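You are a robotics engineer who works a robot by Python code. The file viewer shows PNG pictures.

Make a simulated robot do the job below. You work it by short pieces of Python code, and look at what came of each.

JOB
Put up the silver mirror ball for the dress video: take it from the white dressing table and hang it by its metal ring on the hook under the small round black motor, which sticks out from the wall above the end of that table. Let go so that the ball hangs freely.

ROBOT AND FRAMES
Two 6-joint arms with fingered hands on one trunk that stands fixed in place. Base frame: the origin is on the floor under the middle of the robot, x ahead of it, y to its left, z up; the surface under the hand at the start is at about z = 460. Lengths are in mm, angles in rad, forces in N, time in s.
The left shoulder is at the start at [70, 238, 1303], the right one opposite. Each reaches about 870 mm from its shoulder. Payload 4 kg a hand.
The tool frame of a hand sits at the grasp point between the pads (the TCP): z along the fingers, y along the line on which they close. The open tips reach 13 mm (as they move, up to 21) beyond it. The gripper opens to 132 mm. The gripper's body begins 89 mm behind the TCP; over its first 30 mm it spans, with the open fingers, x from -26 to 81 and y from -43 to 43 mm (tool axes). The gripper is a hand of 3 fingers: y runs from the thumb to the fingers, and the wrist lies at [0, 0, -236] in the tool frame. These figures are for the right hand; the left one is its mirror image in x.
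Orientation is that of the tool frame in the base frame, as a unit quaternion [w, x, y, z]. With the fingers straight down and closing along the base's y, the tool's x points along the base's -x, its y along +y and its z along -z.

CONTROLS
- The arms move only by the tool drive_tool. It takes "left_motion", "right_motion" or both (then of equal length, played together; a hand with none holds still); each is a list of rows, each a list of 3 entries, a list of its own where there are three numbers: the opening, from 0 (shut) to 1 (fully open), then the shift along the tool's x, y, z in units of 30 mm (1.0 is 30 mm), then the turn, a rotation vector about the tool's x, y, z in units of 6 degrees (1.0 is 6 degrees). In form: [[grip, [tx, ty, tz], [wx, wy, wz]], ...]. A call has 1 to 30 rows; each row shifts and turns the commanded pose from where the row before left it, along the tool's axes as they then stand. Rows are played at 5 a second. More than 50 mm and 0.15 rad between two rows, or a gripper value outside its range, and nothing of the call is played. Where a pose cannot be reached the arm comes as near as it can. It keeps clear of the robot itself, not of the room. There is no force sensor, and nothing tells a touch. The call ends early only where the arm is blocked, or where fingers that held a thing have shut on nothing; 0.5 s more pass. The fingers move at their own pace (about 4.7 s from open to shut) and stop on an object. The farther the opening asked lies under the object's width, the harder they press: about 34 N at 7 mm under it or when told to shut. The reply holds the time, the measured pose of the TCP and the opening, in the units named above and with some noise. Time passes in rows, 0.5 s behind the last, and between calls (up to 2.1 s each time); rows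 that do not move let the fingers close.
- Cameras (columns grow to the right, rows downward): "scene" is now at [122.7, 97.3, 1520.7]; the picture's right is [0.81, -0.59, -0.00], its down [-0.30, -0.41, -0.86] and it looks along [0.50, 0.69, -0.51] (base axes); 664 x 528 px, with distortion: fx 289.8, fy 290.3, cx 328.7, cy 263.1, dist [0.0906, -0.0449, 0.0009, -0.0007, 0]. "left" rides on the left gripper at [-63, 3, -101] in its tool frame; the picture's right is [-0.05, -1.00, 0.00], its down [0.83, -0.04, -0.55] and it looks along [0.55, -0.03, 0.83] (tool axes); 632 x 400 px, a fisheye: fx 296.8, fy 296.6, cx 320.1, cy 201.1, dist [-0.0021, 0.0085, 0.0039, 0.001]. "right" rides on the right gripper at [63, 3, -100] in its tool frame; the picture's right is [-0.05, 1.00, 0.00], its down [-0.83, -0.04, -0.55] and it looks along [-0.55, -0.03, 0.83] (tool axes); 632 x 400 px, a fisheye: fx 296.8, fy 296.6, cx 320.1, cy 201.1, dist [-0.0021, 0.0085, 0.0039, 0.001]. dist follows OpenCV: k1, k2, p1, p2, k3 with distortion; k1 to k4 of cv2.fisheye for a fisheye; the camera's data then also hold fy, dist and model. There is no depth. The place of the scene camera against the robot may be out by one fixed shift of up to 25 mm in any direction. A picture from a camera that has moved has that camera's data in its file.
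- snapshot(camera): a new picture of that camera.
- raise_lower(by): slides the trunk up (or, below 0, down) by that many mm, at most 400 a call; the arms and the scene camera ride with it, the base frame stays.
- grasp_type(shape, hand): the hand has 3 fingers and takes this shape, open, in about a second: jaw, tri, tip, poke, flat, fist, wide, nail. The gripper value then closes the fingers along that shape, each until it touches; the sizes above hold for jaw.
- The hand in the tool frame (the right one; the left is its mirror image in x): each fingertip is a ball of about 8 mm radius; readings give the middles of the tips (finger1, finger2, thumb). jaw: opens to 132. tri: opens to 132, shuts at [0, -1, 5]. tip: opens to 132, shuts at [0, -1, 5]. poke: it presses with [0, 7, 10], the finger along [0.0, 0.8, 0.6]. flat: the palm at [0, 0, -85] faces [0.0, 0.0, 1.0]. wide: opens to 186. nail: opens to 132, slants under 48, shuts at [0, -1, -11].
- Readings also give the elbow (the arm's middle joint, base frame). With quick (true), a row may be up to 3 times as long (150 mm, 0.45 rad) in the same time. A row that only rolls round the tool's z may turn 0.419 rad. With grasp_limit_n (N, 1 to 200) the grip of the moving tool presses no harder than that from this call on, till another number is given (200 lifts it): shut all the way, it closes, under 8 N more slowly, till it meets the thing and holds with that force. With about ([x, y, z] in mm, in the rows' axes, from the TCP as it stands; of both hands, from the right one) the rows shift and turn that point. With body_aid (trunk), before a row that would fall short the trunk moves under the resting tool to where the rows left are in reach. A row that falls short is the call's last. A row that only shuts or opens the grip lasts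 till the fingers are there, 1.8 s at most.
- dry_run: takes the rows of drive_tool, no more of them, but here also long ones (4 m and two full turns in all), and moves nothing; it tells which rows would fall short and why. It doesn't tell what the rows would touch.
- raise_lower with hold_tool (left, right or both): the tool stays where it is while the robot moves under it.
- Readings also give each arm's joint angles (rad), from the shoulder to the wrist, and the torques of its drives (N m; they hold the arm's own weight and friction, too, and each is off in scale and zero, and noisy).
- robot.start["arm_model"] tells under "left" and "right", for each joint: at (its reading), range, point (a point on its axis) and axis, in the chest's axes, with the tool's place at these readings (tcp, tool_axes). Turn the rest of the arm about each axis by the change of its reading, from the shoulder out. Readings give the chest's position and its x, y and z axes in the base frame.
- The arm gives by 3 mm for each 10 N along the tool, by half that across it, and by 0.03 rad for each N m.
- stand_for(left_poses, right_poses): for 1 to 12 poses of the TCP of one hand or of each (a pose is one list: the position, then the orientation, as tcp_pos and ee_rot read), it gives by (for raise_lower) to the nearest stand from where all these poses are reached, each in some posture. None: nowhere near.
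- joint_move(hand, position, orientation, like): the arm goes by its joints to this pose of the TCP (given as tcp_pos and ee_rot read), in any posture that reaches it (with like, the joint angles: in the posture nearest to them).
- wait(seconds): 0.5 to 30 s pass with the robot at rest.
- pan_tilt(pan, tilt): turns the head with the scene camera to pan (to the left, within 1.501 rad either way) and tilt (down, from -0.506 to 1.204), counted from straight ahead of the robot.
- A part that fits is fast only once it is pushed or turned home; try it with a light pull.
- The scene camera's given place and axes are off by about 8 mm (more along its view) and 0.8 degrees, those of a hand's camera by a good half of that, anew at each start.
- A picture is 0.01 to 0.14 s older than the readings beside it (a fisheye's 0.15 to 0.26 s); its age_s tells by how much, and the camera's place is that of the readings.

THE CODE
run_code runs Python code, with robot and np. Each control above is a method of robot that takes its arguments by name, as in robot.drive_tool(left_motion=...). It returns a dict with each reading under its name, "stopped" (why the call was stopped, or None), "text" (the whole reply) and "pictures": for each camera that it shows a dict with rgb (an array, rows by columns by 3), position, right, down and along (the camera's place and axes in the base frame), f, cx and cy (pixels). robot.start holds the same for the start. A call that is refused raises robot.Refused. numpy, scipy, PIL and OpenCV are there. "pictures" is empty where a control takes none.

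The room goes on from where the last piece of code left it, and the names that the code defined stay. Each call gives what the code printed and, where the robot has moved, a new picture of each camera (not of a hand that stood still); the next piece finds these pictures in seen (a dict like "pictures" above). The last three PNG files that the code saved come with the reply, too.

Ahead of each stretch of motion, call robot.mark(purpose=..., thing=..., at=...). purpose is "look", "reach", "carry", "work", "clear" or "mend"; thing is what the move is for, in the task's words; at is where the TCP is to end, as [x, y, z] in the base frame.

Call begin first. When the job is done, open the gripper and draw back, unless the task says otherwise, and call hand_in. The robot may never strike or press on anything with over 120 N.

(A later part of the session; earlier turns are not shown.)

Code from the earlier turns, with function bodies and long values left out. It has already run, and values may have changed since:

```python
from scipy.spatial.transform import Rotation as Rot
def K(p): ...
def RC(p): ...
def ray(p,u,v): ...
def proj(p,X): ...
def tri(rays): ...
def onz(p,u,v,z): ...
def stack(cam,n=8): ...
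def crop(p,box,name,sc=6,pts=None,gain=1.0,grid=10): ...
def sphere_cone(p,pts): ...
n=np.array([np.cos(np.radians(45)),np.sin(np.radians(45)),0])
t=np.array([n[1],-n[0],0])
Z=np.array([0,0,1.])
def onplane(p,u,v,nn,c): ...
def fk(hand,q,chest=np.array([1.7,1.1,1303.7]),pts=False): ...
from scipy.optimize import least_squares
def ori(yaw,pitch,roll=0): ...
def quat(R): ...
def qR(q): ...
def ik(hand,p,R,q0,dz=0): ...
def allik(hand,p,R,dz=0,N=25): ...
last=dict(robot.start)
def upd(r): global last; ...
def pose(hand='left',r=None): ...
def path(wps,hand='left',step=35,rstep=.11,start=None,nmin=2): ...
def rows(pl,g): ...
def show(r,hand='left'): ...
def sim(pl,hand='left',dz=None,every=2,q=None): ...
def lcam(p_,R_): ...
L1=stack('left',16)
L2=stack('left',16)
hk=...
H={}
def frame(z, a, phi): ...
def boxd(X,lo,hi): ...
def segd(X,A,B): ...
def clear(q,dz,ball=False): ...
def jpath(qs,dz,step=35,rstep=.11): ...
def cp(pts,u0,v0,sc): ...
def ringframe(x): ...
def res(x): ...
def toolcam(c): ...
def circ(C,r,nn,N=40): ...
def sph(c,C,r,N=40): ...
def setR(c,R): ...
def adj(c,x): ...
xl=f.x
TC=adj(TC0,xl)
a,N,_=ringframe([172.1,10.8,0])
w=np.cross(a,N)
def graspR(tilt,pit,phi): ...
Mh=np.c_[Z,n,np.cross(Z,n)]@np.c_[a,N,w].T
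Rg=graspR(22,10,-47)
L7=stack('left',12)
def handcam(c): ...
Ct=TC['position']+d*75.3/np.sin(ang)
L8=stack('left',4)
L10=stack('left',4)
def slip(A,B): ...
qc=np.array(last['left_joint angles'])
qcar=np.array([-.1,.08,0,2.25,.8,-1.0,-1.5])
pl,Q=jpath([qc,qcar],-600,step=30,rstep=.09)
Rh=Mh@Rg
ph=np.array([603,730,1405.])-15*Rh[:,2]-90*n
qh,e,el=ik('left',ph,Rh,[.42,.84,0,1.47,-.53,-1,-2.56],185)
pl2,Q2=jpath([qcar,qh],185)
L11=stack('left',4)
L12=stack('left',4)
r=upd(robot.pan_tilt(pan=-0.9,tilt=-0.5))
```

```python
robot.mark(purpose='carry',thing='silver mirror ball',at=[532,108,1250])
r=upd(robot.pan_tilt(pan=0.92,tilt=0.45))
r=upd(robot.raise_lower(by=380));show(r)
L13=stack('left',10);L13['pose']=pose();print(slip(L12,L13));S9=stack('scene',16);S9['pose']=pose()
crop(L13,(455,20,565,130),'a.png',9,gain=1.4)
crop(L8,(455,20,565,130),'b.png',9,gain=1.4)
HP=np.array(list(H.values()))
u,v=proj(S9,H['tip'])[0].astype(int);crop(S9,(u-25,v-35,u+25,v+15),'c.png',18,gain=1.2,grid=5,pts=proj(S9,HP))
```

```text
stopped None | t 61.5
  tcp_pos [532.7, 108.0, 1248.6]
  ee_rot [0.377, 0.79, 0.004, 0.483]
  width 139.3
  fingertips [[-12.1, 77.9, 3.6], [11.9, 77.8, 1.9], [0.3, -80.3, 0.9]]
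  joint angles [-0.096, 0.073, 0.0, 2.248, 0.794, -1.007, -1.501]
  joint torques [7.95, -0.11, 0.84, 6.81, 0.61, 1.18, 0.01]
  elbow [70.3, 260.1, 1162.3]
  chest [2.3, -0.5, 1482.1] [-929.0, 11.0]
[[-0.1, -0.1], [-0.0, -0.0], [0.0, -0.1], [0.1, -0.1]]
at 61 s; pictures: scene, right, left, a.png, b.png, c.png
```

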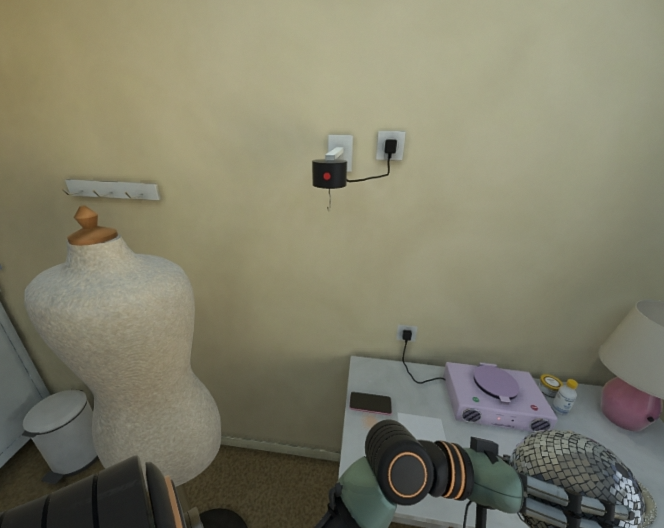

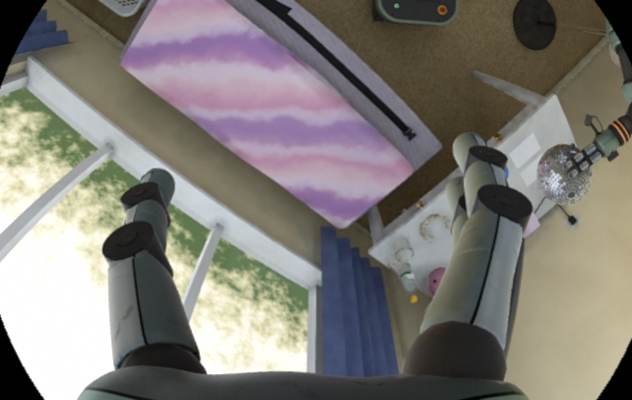

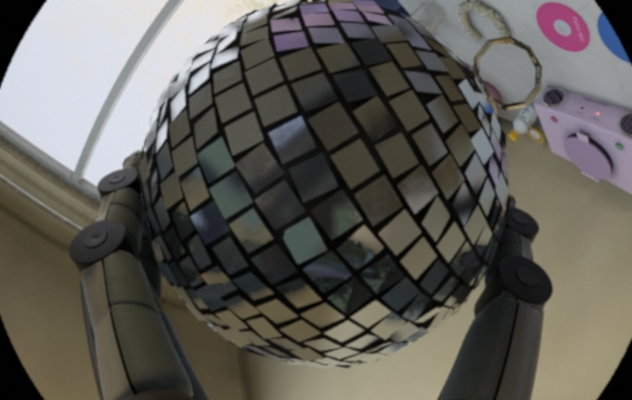

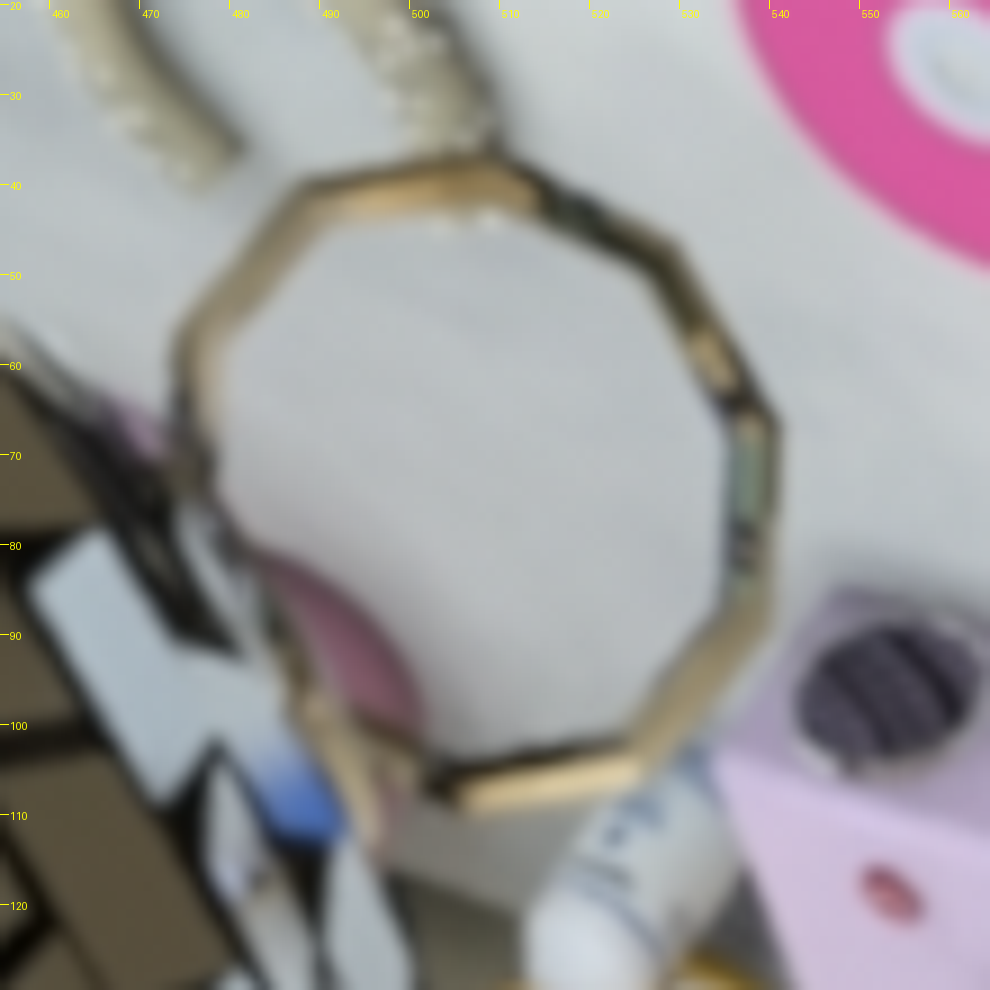

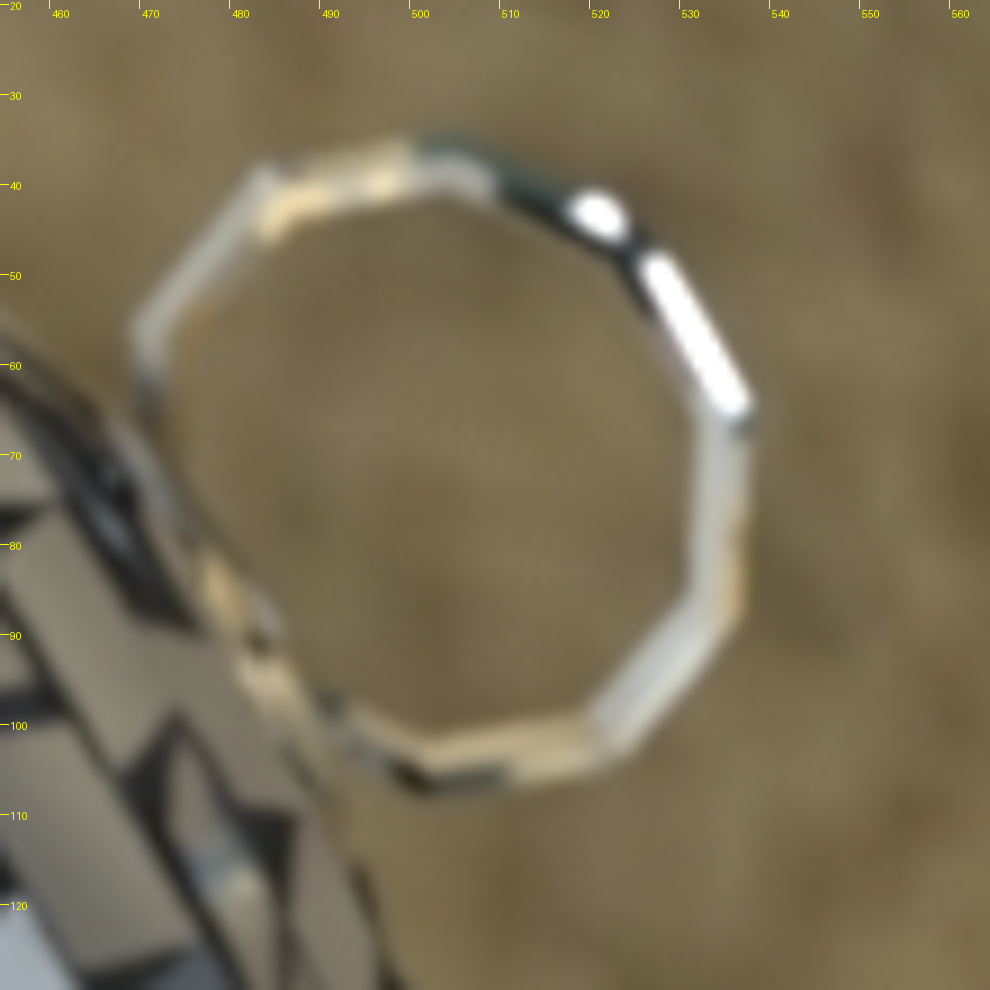

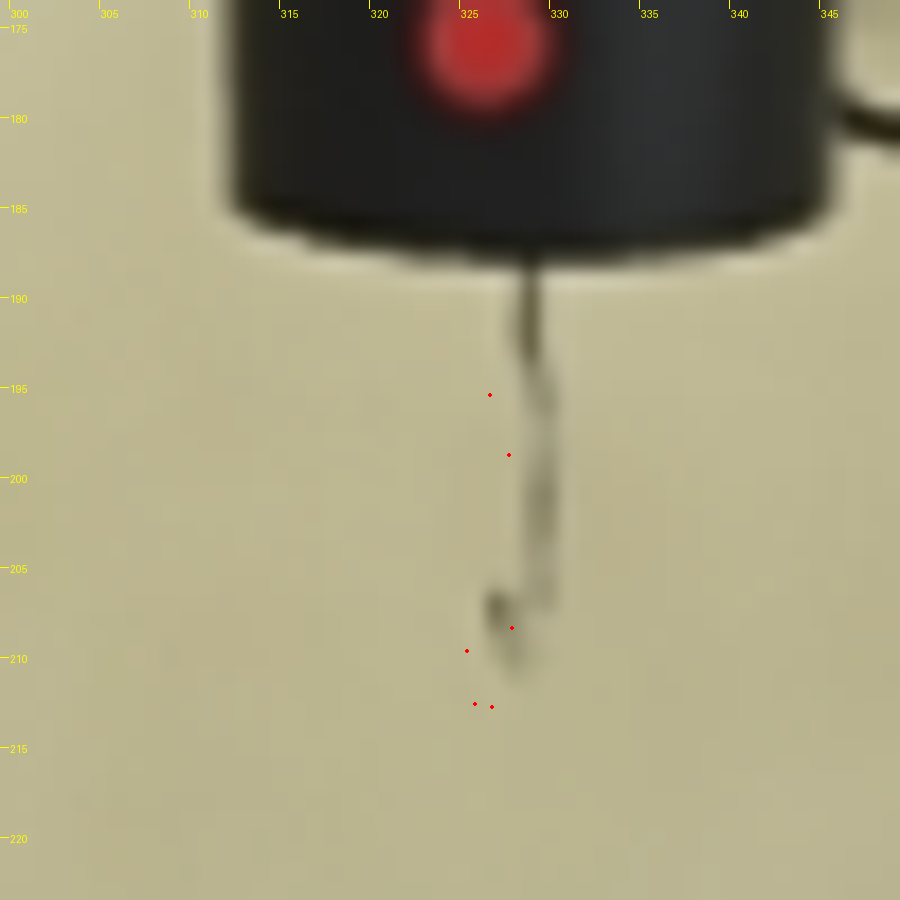

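```python
angs=np.radians([-126,-90,-54,-18,18,54,90,126])
v13=np.array(cp([(197,342),(312,203),(497,174),(662,262),(753,425),(745,620),(640,765),(457,793)],455,20,9))
v8=np.array(cp([(157,325),(273,190),(455,156),(632,248),(725,410),(715,607),(612,738),(420,768)],455,20,9))
v7=np.array(cp([(825,138),(856,100),(890,94),(932,111),(956,150),(953,188),(930,221),(895,231)],150,0,3))
B0=Rg.T@np.c_[a,N,w]   # ball frame in the tool: axis, ring normal, side
def verts(C,B,h,rr,an=angs): return C+h*B[:,0]+rr*(np.outer(np.cos(an),B[:,0])-np.outer(np.sin(an),B[:,2]))
p7,R7=L7['pose'];p8,R8_=L8['pose'];C7=Ct.copy();C8=R8_.T@(p7+R7@C7-p8)
o8h=cp([(440,65),(315,205),(273,335),(280,440),(340,585),(415,655),(570,725),(700,733),(850,665),(975,530),(1013,410),(1003,265),(900,110),(790,22)],0,0,2)
d,ang=sphere_cone(TC,o8h);print(C8,TC['position']+d*75.2/np.sin(ang));C8=TC['position']+d*75.2/np.sin(ang)
def f78(x):
    B=Rot.from_rotvec(x[:3]).as_matrix()@B0
    return np.r_[(proj(TC,verts(C8,B,x[3],x[4]))-v8).ravel(),(proj(TC,verts(C7,B,x[3],x[4]))-v7).ravel()]
f=least_squares(f78,[0,0,0,89.5,13]);print(np.degrees(B0.T@f.x[:3]),f.x[3:],f.fun.std());hr,rr=f.x[3:]
def fitring(v,an=angs):
    def fn(x): return np.r_[(proj(TC,verts(C8+x[3:],Rot.from_rotvec(x[:3]).as_matrix()@B0,hr,rr,an))-v).ravel()/.5,x[3:]/.7]
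    f=least_squares(fn,np.zeros(6));print('ringfit',np.degrees(B0.T@f.x[:3]),f.x[3:],f.fun.std())
    B=Rot.from_rotvec(f.x[:3]).as_matrix()@B0;return C8+f.x[3:],B,C8+f.x[3:]+hr*B[:,0]
Cin,Bin,ringT=fitring(v13);print(Cin,ringT,Bin)
def viacam(c): return adj(c,xl)
for nm,fn in (('tcp',handcam),('cam',viacam)):
    for k,(u1,u2) in hk.items():
        X,e=tri([ray(fn(L1),*u1),ray(fn(L2),*u2)]);print(nm,k,np.round([X@n,X@t,X[2]],1),np.round(e,2))
```

```text
[-0.313 -0.569 16.233] [ 0.094  0.407 15.225]
[-0.526 -0.436  2.371] [88.454 13.143] 0.9586503597389694
ringfit [-0.456 -0.061  1.584] [-0.168 -0.771 -0.388] 0.8740790473335077
[-0.074 -0.364 14.837] [-59.12  -64.911   1.747] [[-0.668  0.188 -0.72 ]
 [-0.73  -0.358  0.583]
 [-0.148  0.915  0.376]]
tcp k1 [ 947.2  -89.8 1532.5] [1.39 1.39]
tcp k2 [ 968.7  -89.9 1518.4] [1.31 1.31]
tcp k3 [ 964.4  -89.1 1492.4] [1.7 1.7]
tcp bot [ 951.2  -90.4 1483.3] [0.77 0.77]
tcp k5 [ 930.5  -90.2 1489.9] [0.98 0.98]
tcp tip [ 921.7  -90.1 1500.4] [1.18 1.18]
cam k1 [ 945.9  -89.6 1533.6] [0.77 0.77]
cam k2 [ 967.   -89.7 1519.5] [0.66 0.66]
cam k3 [ 962.8  -88.8 1493.7] [1.04 1.04]
cam bot [ 949.6  -90.2 1484.7] [0.12 0.12]
cam k5 [ 929.2  -90.  1491.1] [0.34 0.34]
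cam tip [ 920.6  -89.8 1501.6] [0.55 0.55]
at 61 s; pictures: none, as the robot has not moved
```

```python
HK={k:(tri([ray(handcam(L1),*u1),ray(handcam(L2),*u2)])[0]+tri([ray(viacam(L1),*u1),ray(viacam(L2),*u2)])[0])/2 for k,(u1,u2) in hk.items()}
HP=np.array(list(HK.values()))
def ntz(X): X=np.array(X);return np.array([X@n,X@t,X@Z]).T
def W_(nn,tt,zz): return nn*n+tt*t+zz*Z
Rh=np.c_[Z,n,np.cross(Z,n)]@Bin.T
def tcp_for(ringW,R=None): R=Rh if R is None else R;return (ringW-R@ringT,R)
hov=tcp_for(W_(882,-90,1497));dz=last['chest position'][2]-1303.7
qh,e,el=ik('left',*hov,[.42,.84,0,1.47,-.53,-1,-2.56],dz);print(hov[0],qh,e)
print(ik('left',*tcp_for(W_(947,-90,1474)),qh,dz))
pl,Q=jpath([np.array(last['left_joint angles']),qh],dz,step=36,rstep=.115)
d0=pose()[0]-pl[0][0];dR=Rot.from_matrix(pose()[1]@pl[0][1].T).as_rotvec();M=len(pl)-1
pl=[(p_+d0*(1-i/M),Rot.from_rotvec(dR*(1-i/M)).as_matrix()@R_) for i,(p_,R_) in enumerate(pl)]
print(M,d0)
for p_,R_ in pl[-8:]: print(ntz(p_+R_@ringT).round(),np.linalg.norm(HP-(p_+R_@Cin),axis=1).min().round()-75,np.linalg.norm(HP-(p_+R_@ringT),axis=1).min().round())
print(robot.dry_run(left_motion=rows(pl,0))['text'])
```

```text
[ 554.187  673.794 1410.427] [ 0.414  0.849  0.     1.755 -0.4   -1.447 -2.877] 2.8632620321788286e-13
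(array([ 0.566,  0.746,  0.   ,  1.442, -0.498, -1.213, -2.888]), np.float64(5.856191840555212e-13), array([ 221.851,  456.369, 1300.072]))
27 [ 1.638 -1.605 -3.401]
[ 844.   16. 1340.] 216.0 203.0
[ 854.   -1. 1364.] 184.0 172.0
[ 863.  -17. 1389.] 151.0 142.0
[ 870.  -34. 1414.] 118.0 112.0
[ 876.  -52. 1439.] 86.0 84.0
[ 879.  -69. 1465.] 54.0 59.0
[ 881.  -83. 1486.] 30.0 43.0
[ 882.  -90. 1497.] 20.0 39.0
every row is in reach
left fingertips at the last pose, as now bent (base frame): [[495.0, 694.0, 1363.0], [511.0, 684.0, 1347.0], [607.0, 662.0, 1472.0]]
at 61 s; pictures: scene
```

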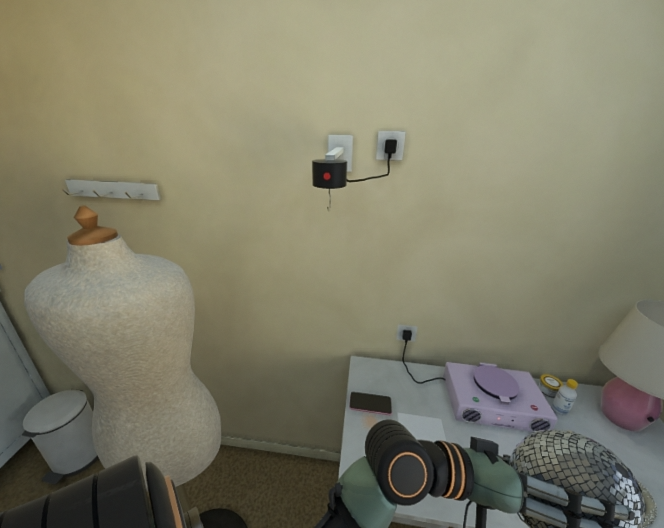

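```python
robot.mark(purpose='carry',thing='silver mirror ball',at=hov[0].tolist())
r=upd(robot.drive_tool(left_motion=rows(pl,0)));show(r)
def look():
    L=stack('left',10);L['pose']=pose();S=stack('scene',16);S['pose']=pose();p_,R_=pose()
    print('ring',ntz(p_+R_@ringT),'axis',ntz(R_@Bin[:,0]),'normal',ntz(R_@Bin[:,1]))
    V=verts(Cin,Bin,hr,rr)
    crop(L,(450,0,600,140),'a.png',7,gain=1.2,pts=np.vstack([proj(handcam(L),HP),proj(TC,V)]))
    crop(S,(302,182,352,232),'b.png',18,gain=1.2,grid=5,pts=np.vstack([proj(S,HP),proj(S,p_+V@R_.T)]))
    return L,S
L14,S14=look()
```

```text
stopped None | t 67.9
  tcp_pos [554.5, 672.8, 1411.6]
  ee_rot [0.644, -0.639, 0.406, 0.111]
  width 139.5
  fingertips [[-12.2, 79.3, 3.4], [11.8, 78.5, 3.7], [0.3, -80.3, 0.9]]
  joint angles [0.408, 0.866, 0.0, 1.772, -0.389, -1.457, -2.868]
  joint torques [11.84, 12.84, 0.77, 4.25, -1.49, 0.84, -0.06]
  elbow [179.6, 482.6, 1305.6]
  chest [2.6, 0.9, 1481.5] [-929.0, 11.0]
ring [ 881.224  -89.35  1498.202] axis [-0.003 -0.003  1.   ] normal [ 1.    -0.     0.003]
at 68 s; pictures: scene, left, a.png, b.png
```

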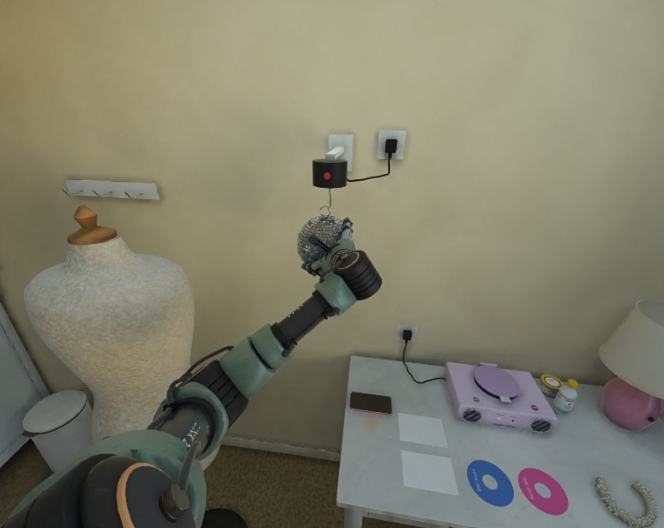

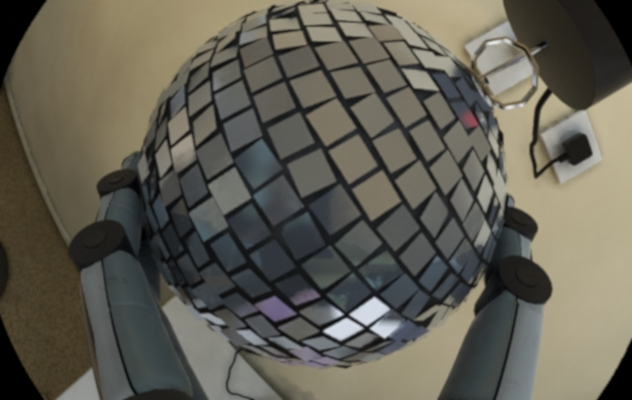

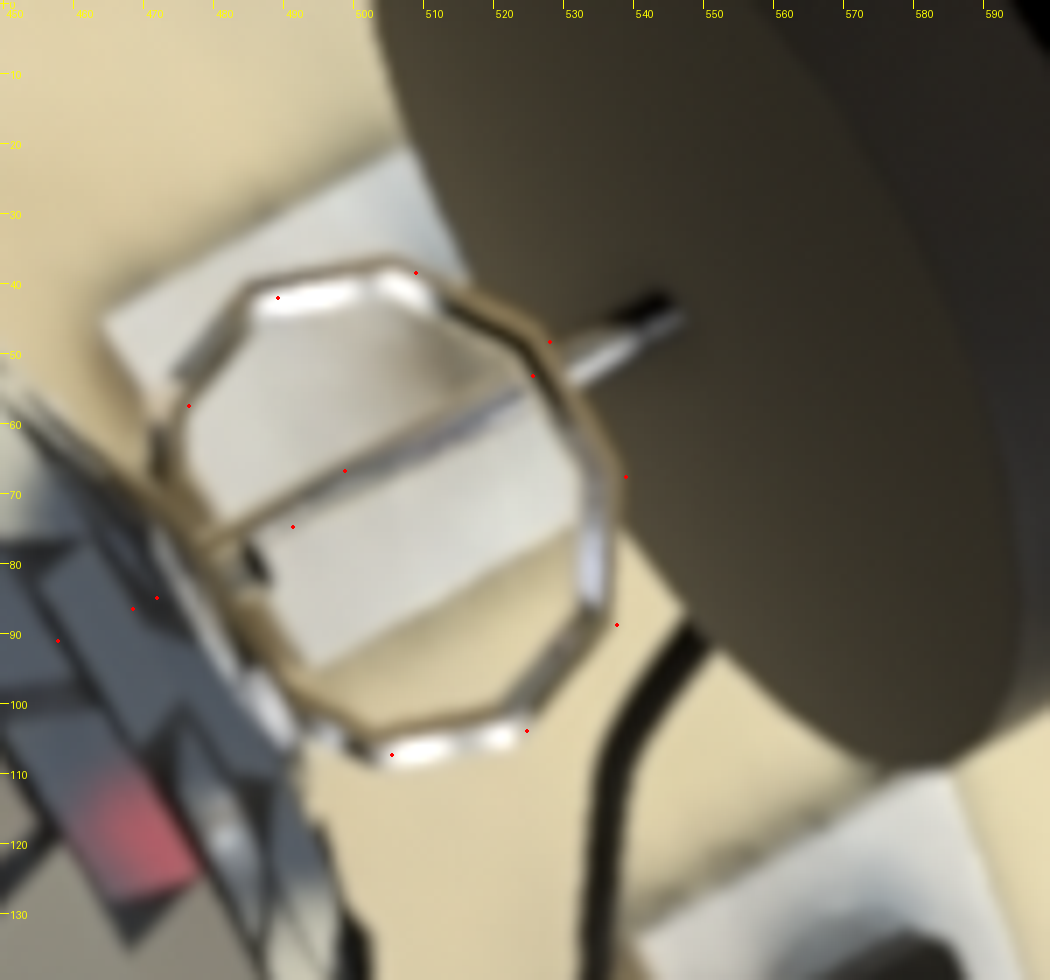

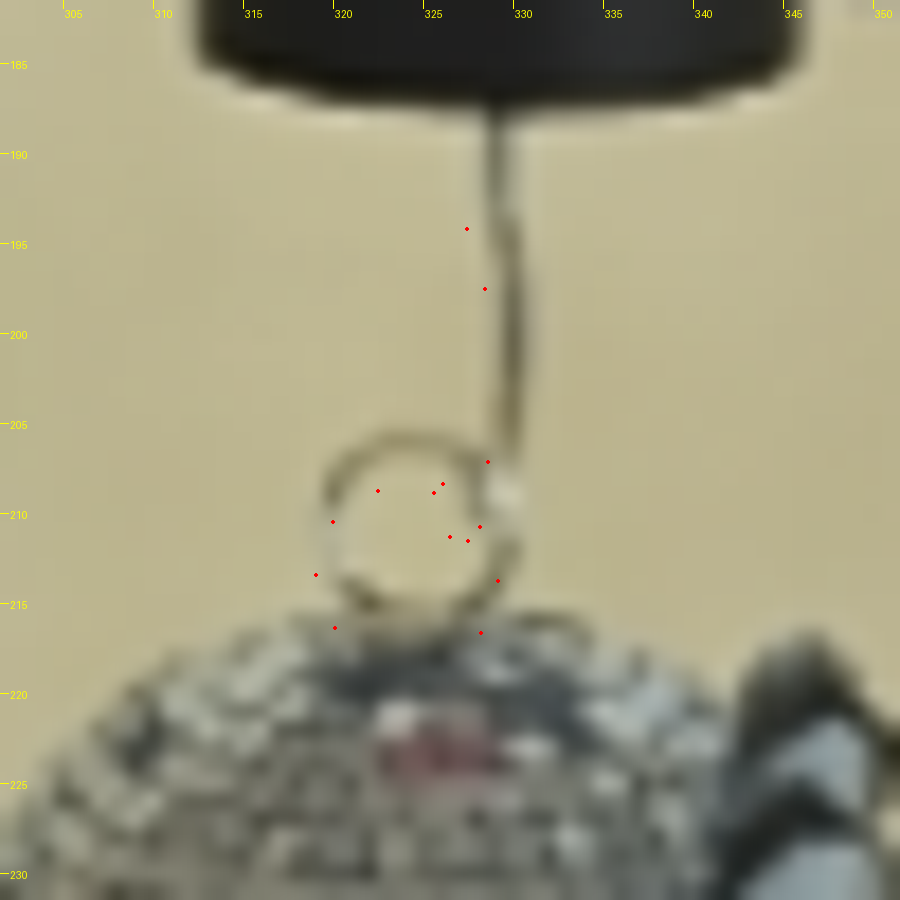

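```python
v14=np.array(cp([(170,405),(257,297),(400,274),(530,338),(602,470),(596,618),(510,733),(368,752)],450,0,7))
Cin,Bin,ringT=fitring(v14);print(ringT)
Rh=pose()[1]
tg=tcp_for(W_(906,-88.5,1494.5))
robot.mark(purpose='carry',thing='silver mirror ball',at=tg[0].tolist())
r=upd(robot.drive_tool(left_motion=rows(path([tg],step=9),0)));show(r)
L15,S15=look()
```

```text
ringfit [ 0.888 -0.236  1.72 ] [ 0.221 -0.017 -0.019] 0.7151496922710447
[-58.91  -64.054   2.417]
stopped None | t 69.2
  tcp_pos [571.0, 688.3, 1410.2]
  ee_rot [0.644, -0.639, 0.405, 0.112]
  width 139.5
  fingertips [[-12.2, 79.3, 3.4], [11.8, 78.5, 3.7], [0.3, -80.3, 0.9]]
  joint angles [0.476, 0.82, 0.0, 1.662, -0.422, -1.377, -2.896]
  joint torques [12.91, 11.62, 0.74, 4.6, -1.45, 0.9, -0.11]
  elbow [197.0, 471.8, 1302.1]
  chest [2.8, 1.0, 1481.5] [-929.0, 11.0]
ring [ 904.121  -89.214 1495.951] axis [-0.002 -0.006  1.   ] normal [ 1.    -0.026  0.002]
at 69 s; pictures: scene, left, a.png, b.png
```

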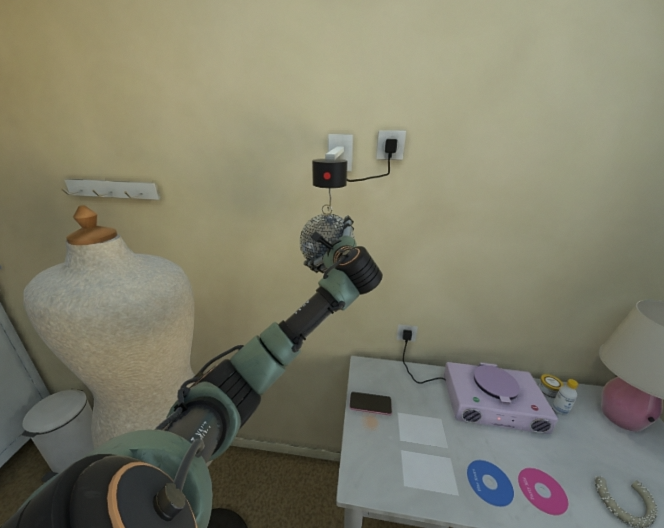

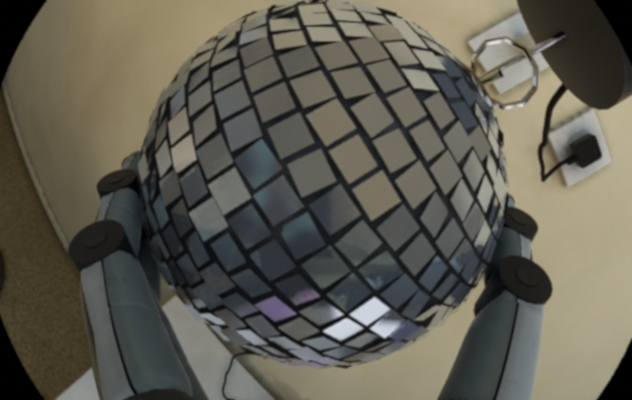

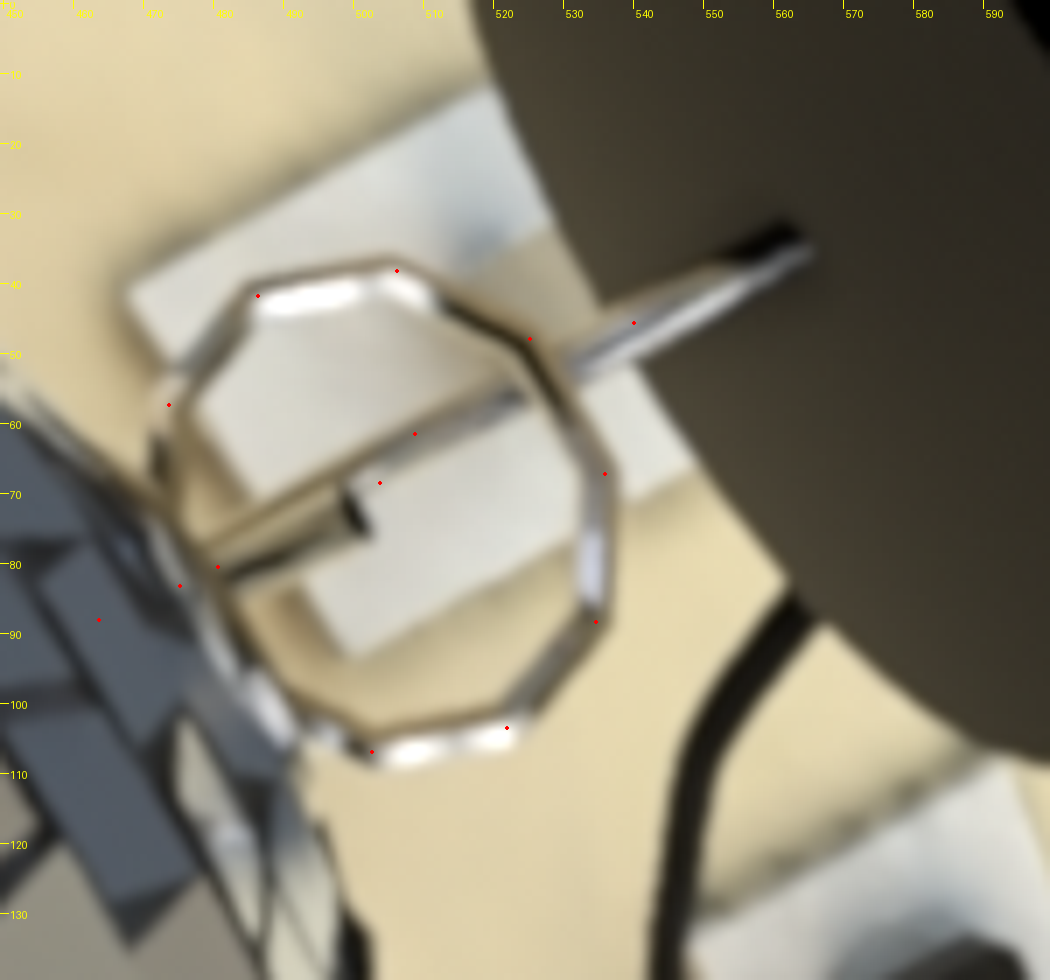

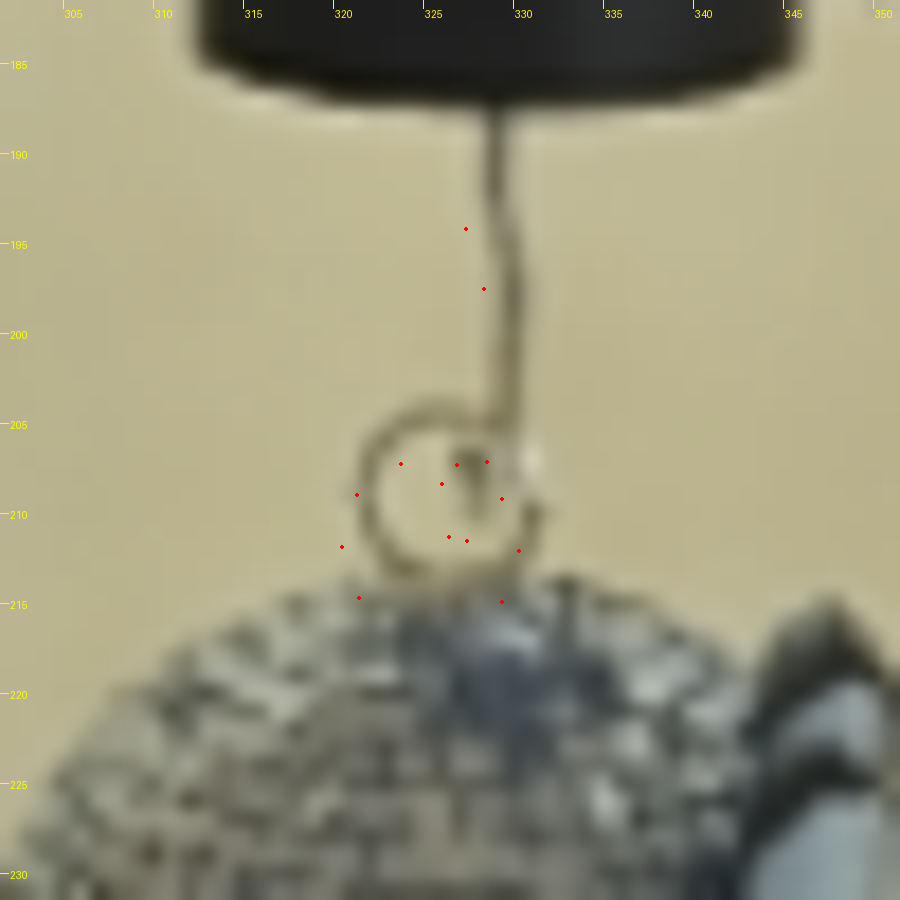

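```python
p_,R_=pose();rw=p_+R_@ringT;off=proj(S15,rw)[0]-[326.4,209.0]
X,e=tri([ray(S15,*(np.array([327.5,207.0])+off)),ray(handcam(L15),499.3,72)]);print(ntz(X),e,ntz(X-rw),ntz(X-HK['tip']))
dH=X-HK['tip'];assert np.linalg.norm(dH)<6
HK={k:v+dH for k,v in HK.items()};HP=np.array(list(HK.values()));print(ntz(HP))
tn,tt,tz=ntz(X)
wps=[tcp_for(W_(tn+2,tt,tz-4.5)),tcp_for(W_(tn+13,tt,tz-11.5)),tcp_for(W_(tn+26,tt,tz-19))]
robot.mark(purpose='carry',thing='metal ring onto the hook',at=wps[-1][0].tolist())
r=upd(robot.drive_tool(left_motion=rows(path(wps,step=6),0)));show(r)
L16,S16=look();print(slip(L15,L16))
```

```text
[ 918.8    -89.045 1497.493] [0.7237502835579834, 0.7237502835578449] [14.68   0.168  1.543] [-2.321  0.89  -3.492]
[[ 944.249  -88.792 1529.552]
 [ 965.54   -88.924 1515.482]
 [ 961.246  -88.044 1489.563]
 [ 948.075  -89.403 1480.524]
 [ 927.53   -89.197 1486.992]
 [ 918.8    -89.045 1497.493]]
stopped None | t 71.5
  tcp_pos [601.2, 719.1, 1393.2]
  ee_rot [0.644, -0.638, 0.408, 0.109]
  width 140.1
  fingertips [[-12.2, 79.3, 3.4], [11.7, 78.2, 2.1], [0.3, -80.3, 0.9]]
  joint angles [0.564, 0.763, 0.0, 1.464, -0.473, -1.223, -2.896]
  joint torques [14.55, 11.33, 0.7, 5.3, -1.41, 0.95, -0.11]
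  elbow [217.8, 460.6, 1302.4]
  chest [2.9, 1.1, 1481.5] [-929.0, 11.0]
ring [ 947.433  -89.615 1478.924] axis [-0.    -0.007  1.   ] normal [ 1.    -0.018  0.   ]
[[0.5, -1.0], [0.4, -0.6], [0.3, -1.0], [0.4, -0.4]]
at 72 s; pictures: scene, left, a.png, b.png
```

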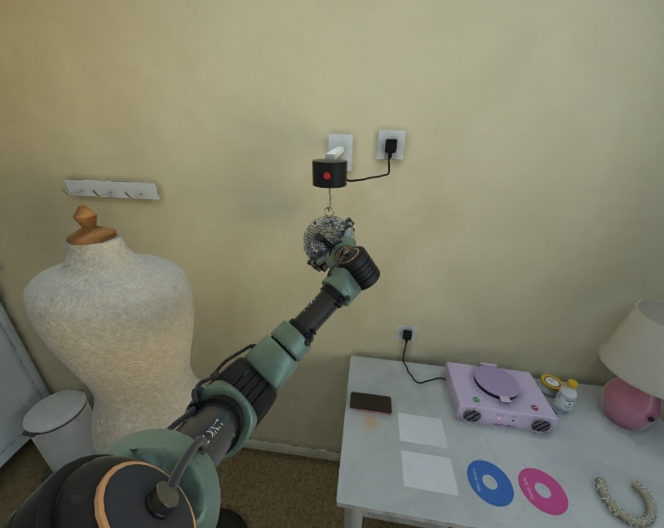

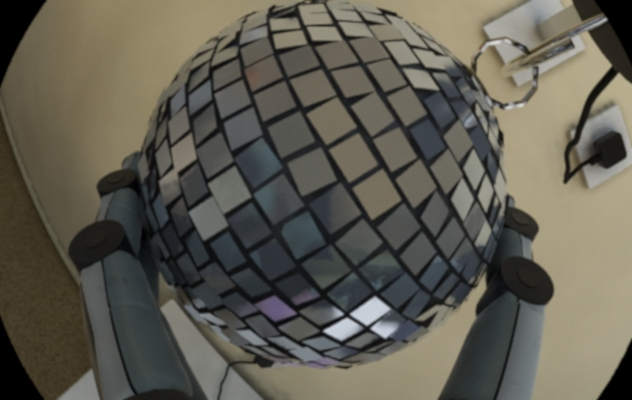

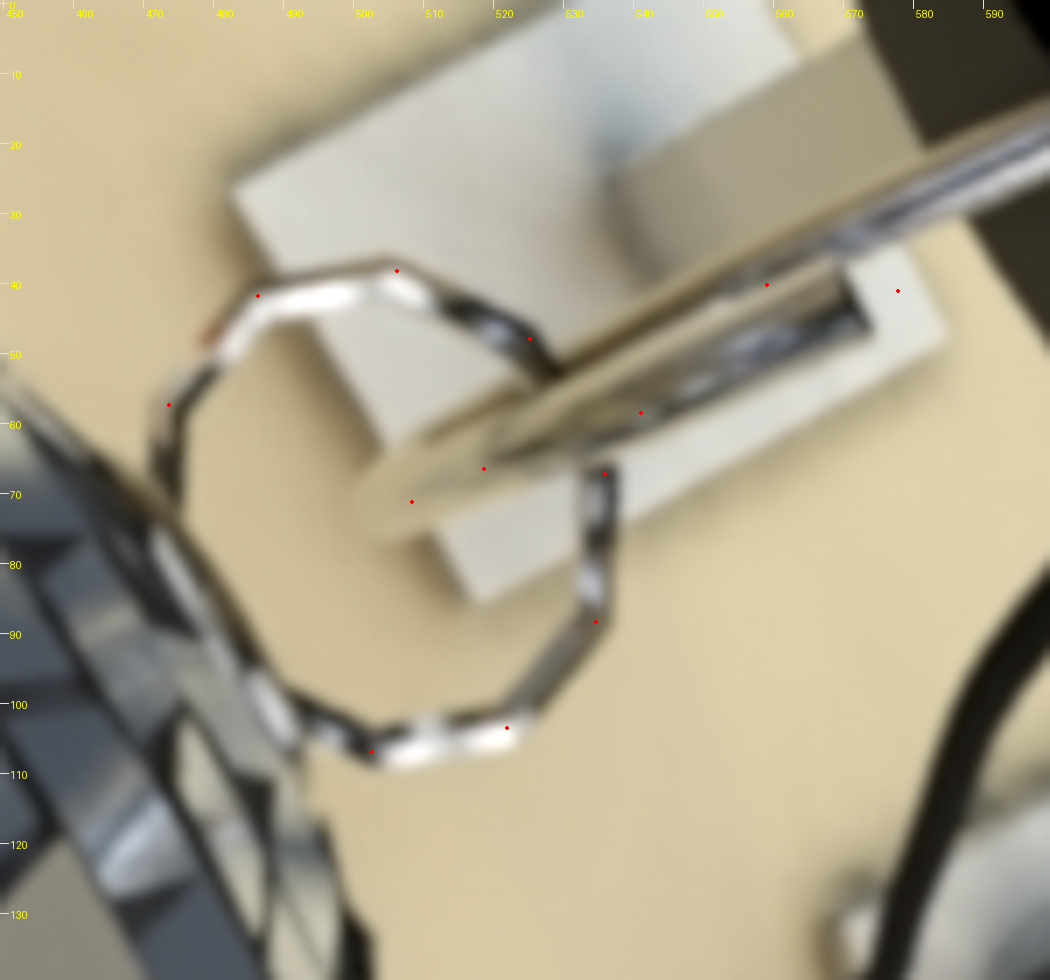

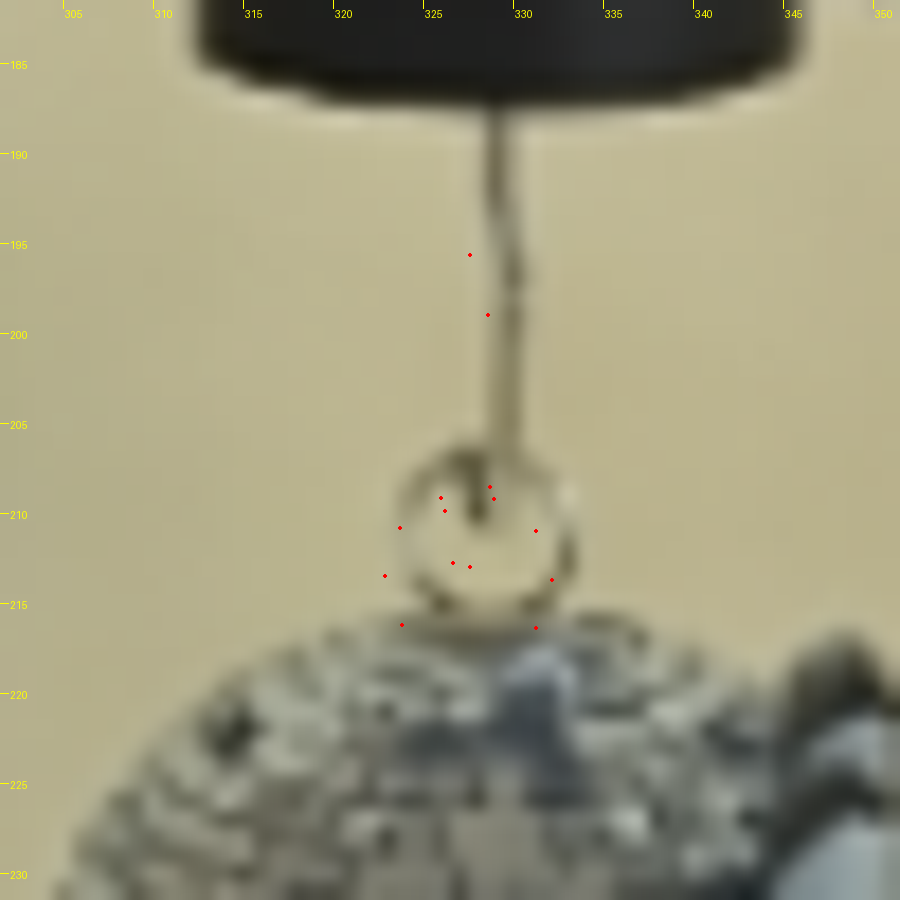

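```python
p_,R_=pose();tg=(p_+W_(0.5,0,-8),R_)
robot.mark(purpose='carry',thing='metal ring onto the hook',at=tg[0].tolist())
r=upd(robot.drive_tool(left_motion=rows(path([tg],step=4),0)));show(r)
L17,S17=look();print(slip(L16,L17))
```

```text
stopped None | t 72.4
  tcp_pos [601.1, 719.1, 1388.4]
  ee_rot [0.644, -0.637, 0.409, 0.108]
  width 140.1
  fingertips [[-12.3, 77.9, 3.6], [11.7, 78.0, 2.3], [0.3, -80.3, 0.9]]
  joint angles [0.552, 0.761, 0.0, 1.461, -0.482, -1.215, -2.88]
  joint torques [12.32, 10.07, 0.73, 4.48, -0.98, 0.6, -0.02]
  elbow [218.1, 461.1, 1300.5]
  chest [2.8, 0.9, 1481.6] [-929.0, 11.0]
ring [ 947.382  -89.61  1474.126] axis [-0.    -0.007  1.   ] normal [ 1.    -0.014  0.   ]
[[-0.0, -0.0], [0.0, 0.0], [0.0, 0.0], [0.1, -0.0]]
at 72 s; pictures: scene, left, a.png, b.png
```

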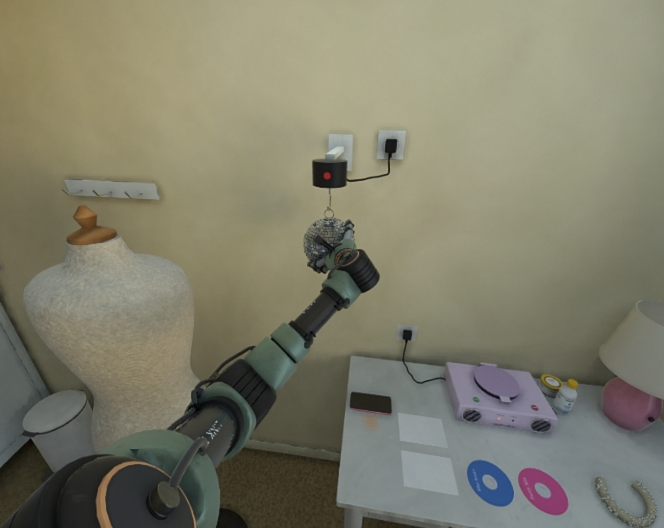

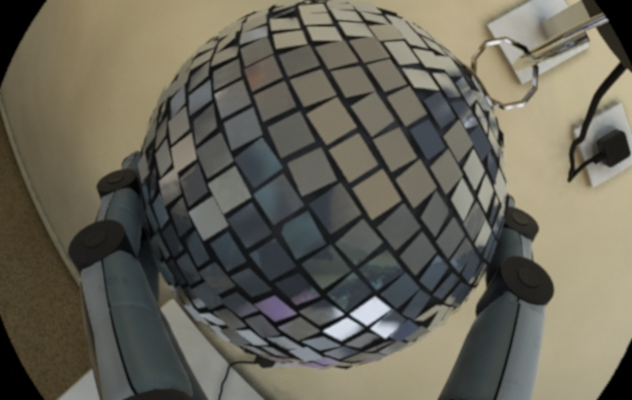

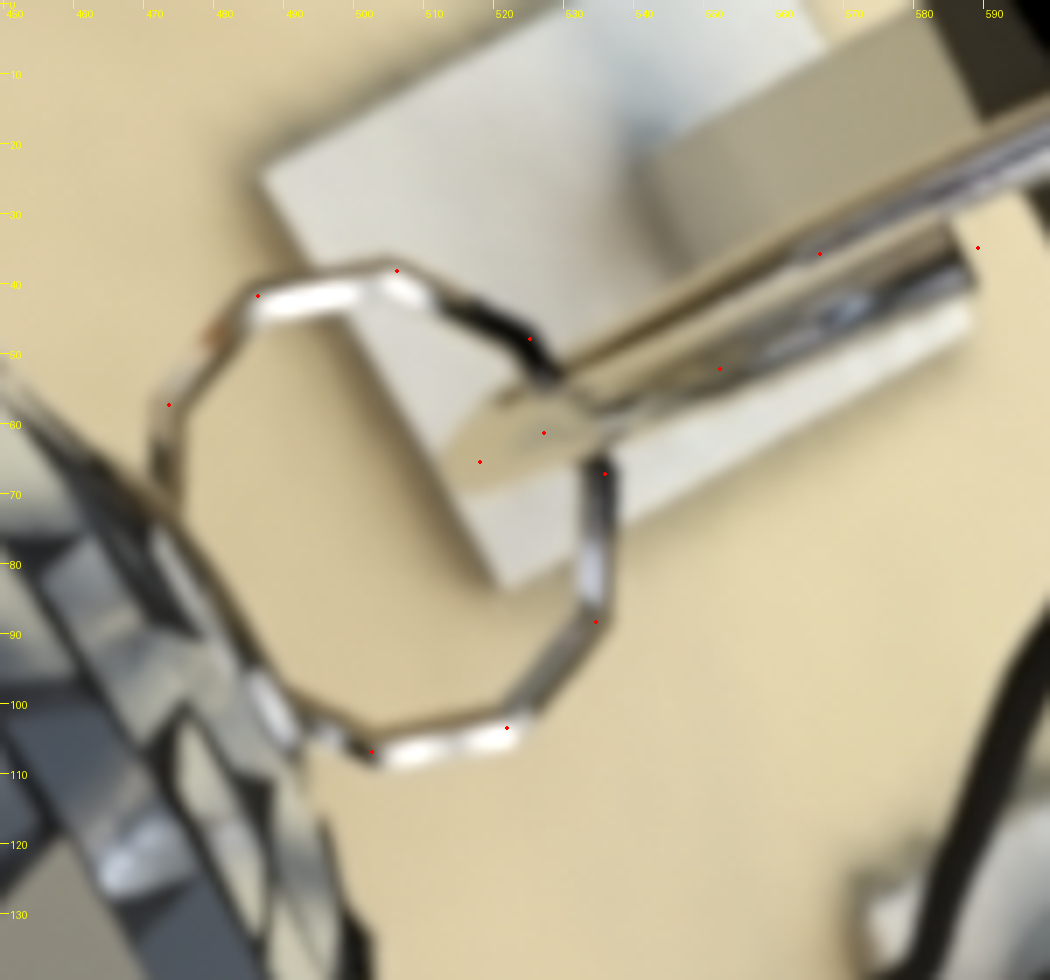

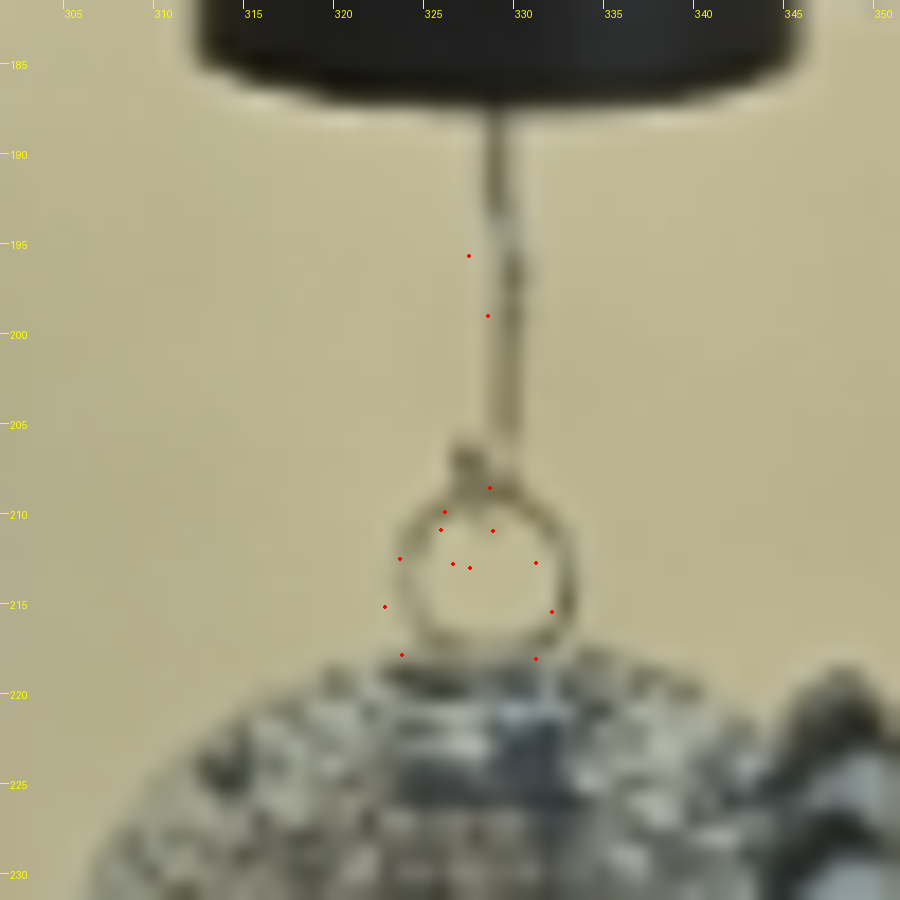

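```python
p_,R_=pose()
robot.mark(purpose='clear',thing='silver mirror ball',at=(p_-[0,0,2]).tolist())
r=upd(robot.drive_tool(left_motion=[[0.76,(R_.T@np.array([0,0,-2.])/30).tolist(),[0,0,0]],[1,[0,0,0],[0,0,0]]]));show(r)
```

```text
stopped None | t 73.7
  tcp_pos [600.2, 718.1, 1383.7]
  ee_rot [0.644, -0.637, 0.409, 0.108]
  width 186.0
  fingertips [[-11.5, 102.2, -11.8], [11.4, 102.5, -12.1], [0.3, -101.5, -16.8]]
  joint angles [0.55, 0.754, 0.0, 1.454, -0.489, -1.21, -2.875]
  joint torques [13.34, 10.56, 0.84, 4.29, -0.99, 0.64, -0.14]
  elbow [217.4, 460.2, 1297.0]
  chest [3.2, 0.5, 1481.6] [-929.0, 11.0]
at 74 s; pictures: scene, left
```

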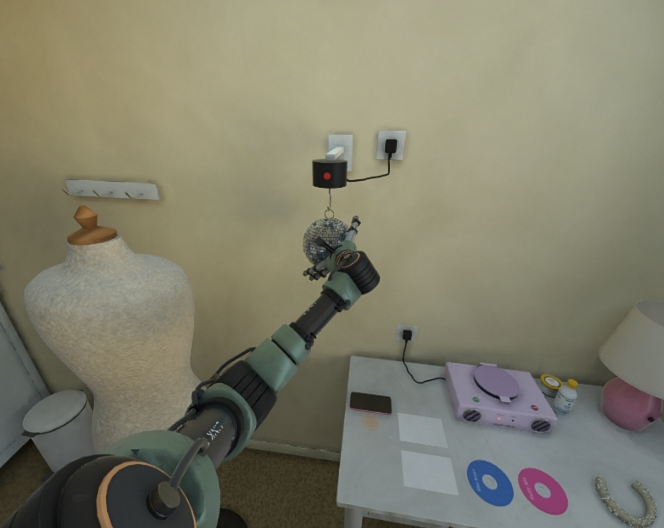

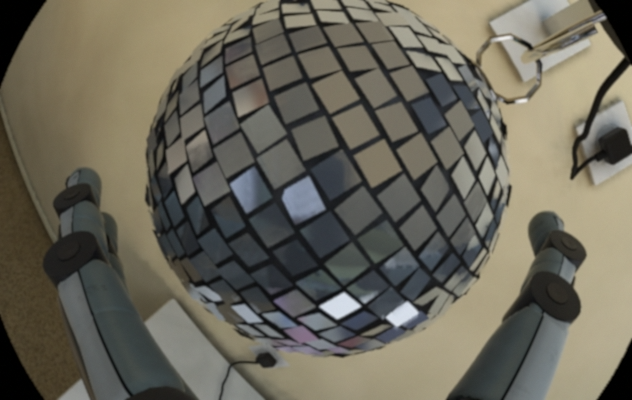

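```python
p_,R_=pose();tg=(p_-150*R_[:,2]-[0,0,15],R_)
pl=path([tg],step=25);sim(pl,every=3)
d=robot.dry_run(left_motion=rows(pl,1));print(d['text'])
assert 'every row is in reach' in d['text']
robot.mark(purpose='clear',thing='silver mirror ball',at=tg[0].tolist())
r=upd(robot.drive_tool(left_motion=rows(pl,1)));show(r)
A=stack('scene',1);crop(A,(280,125,420,290),'a.png',6,gain=1.2)
```

```text
0 [ 600.  718. 1384.] [ 0.55  0.75  0.    1.45 -0.49 -1.21 -2.88] 0.0 [ 219.  457. 1298.]
3 [ 580.  671. 1386.] [ 0.46  0.73  0.    1.65 -0.5  -1.35 -2.89] 0.0 [ 203.  454. 1282.]
6 [ 553.  607. 1389.] [ 0.39  0.65  0.    1.88 -0.59 -1.52 -2.95] 0.0 [ 194.  433. 1257.]
8 [ 542.  582. 1391.] [ 0.37  0.59  0.    1.96 -0.64 -1.56 -3.  ] 0.0 [ 194.  418. 1245.]
every row is in reach
left fingertips at the last pose, as now bent (base frame): [[464.0, 592.0, 1325.0], [479.0, 582.0, 1309.0], [605.0, 551.0, 1467.0]]
stopped None | t 76.3
  tcp_pos [544.2, 580.9, 1389.3]
  ee_rot [0.644, -0.637, 0.409, 0.108]
  width 186.1
  fingertips [[-11.5, 102.2, -11.8], [11.5, 102.3, -13.3], [0.3, -101.5, -16.8]]
  joint angles [0.37, 0.597, 0.0, 1.957, -0.641, -1.562, -2.993]
  joint torques [11.71, 7.71, 0.77, 3.63, -0.97, 0.72, -0.15]
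  elbow [196.9, 417.4, 1243.3]
  chest [3.1, 0.1, 1481.6] [-929.0, 11.0]
at 76 s; pictures: scene, left, a.png
```

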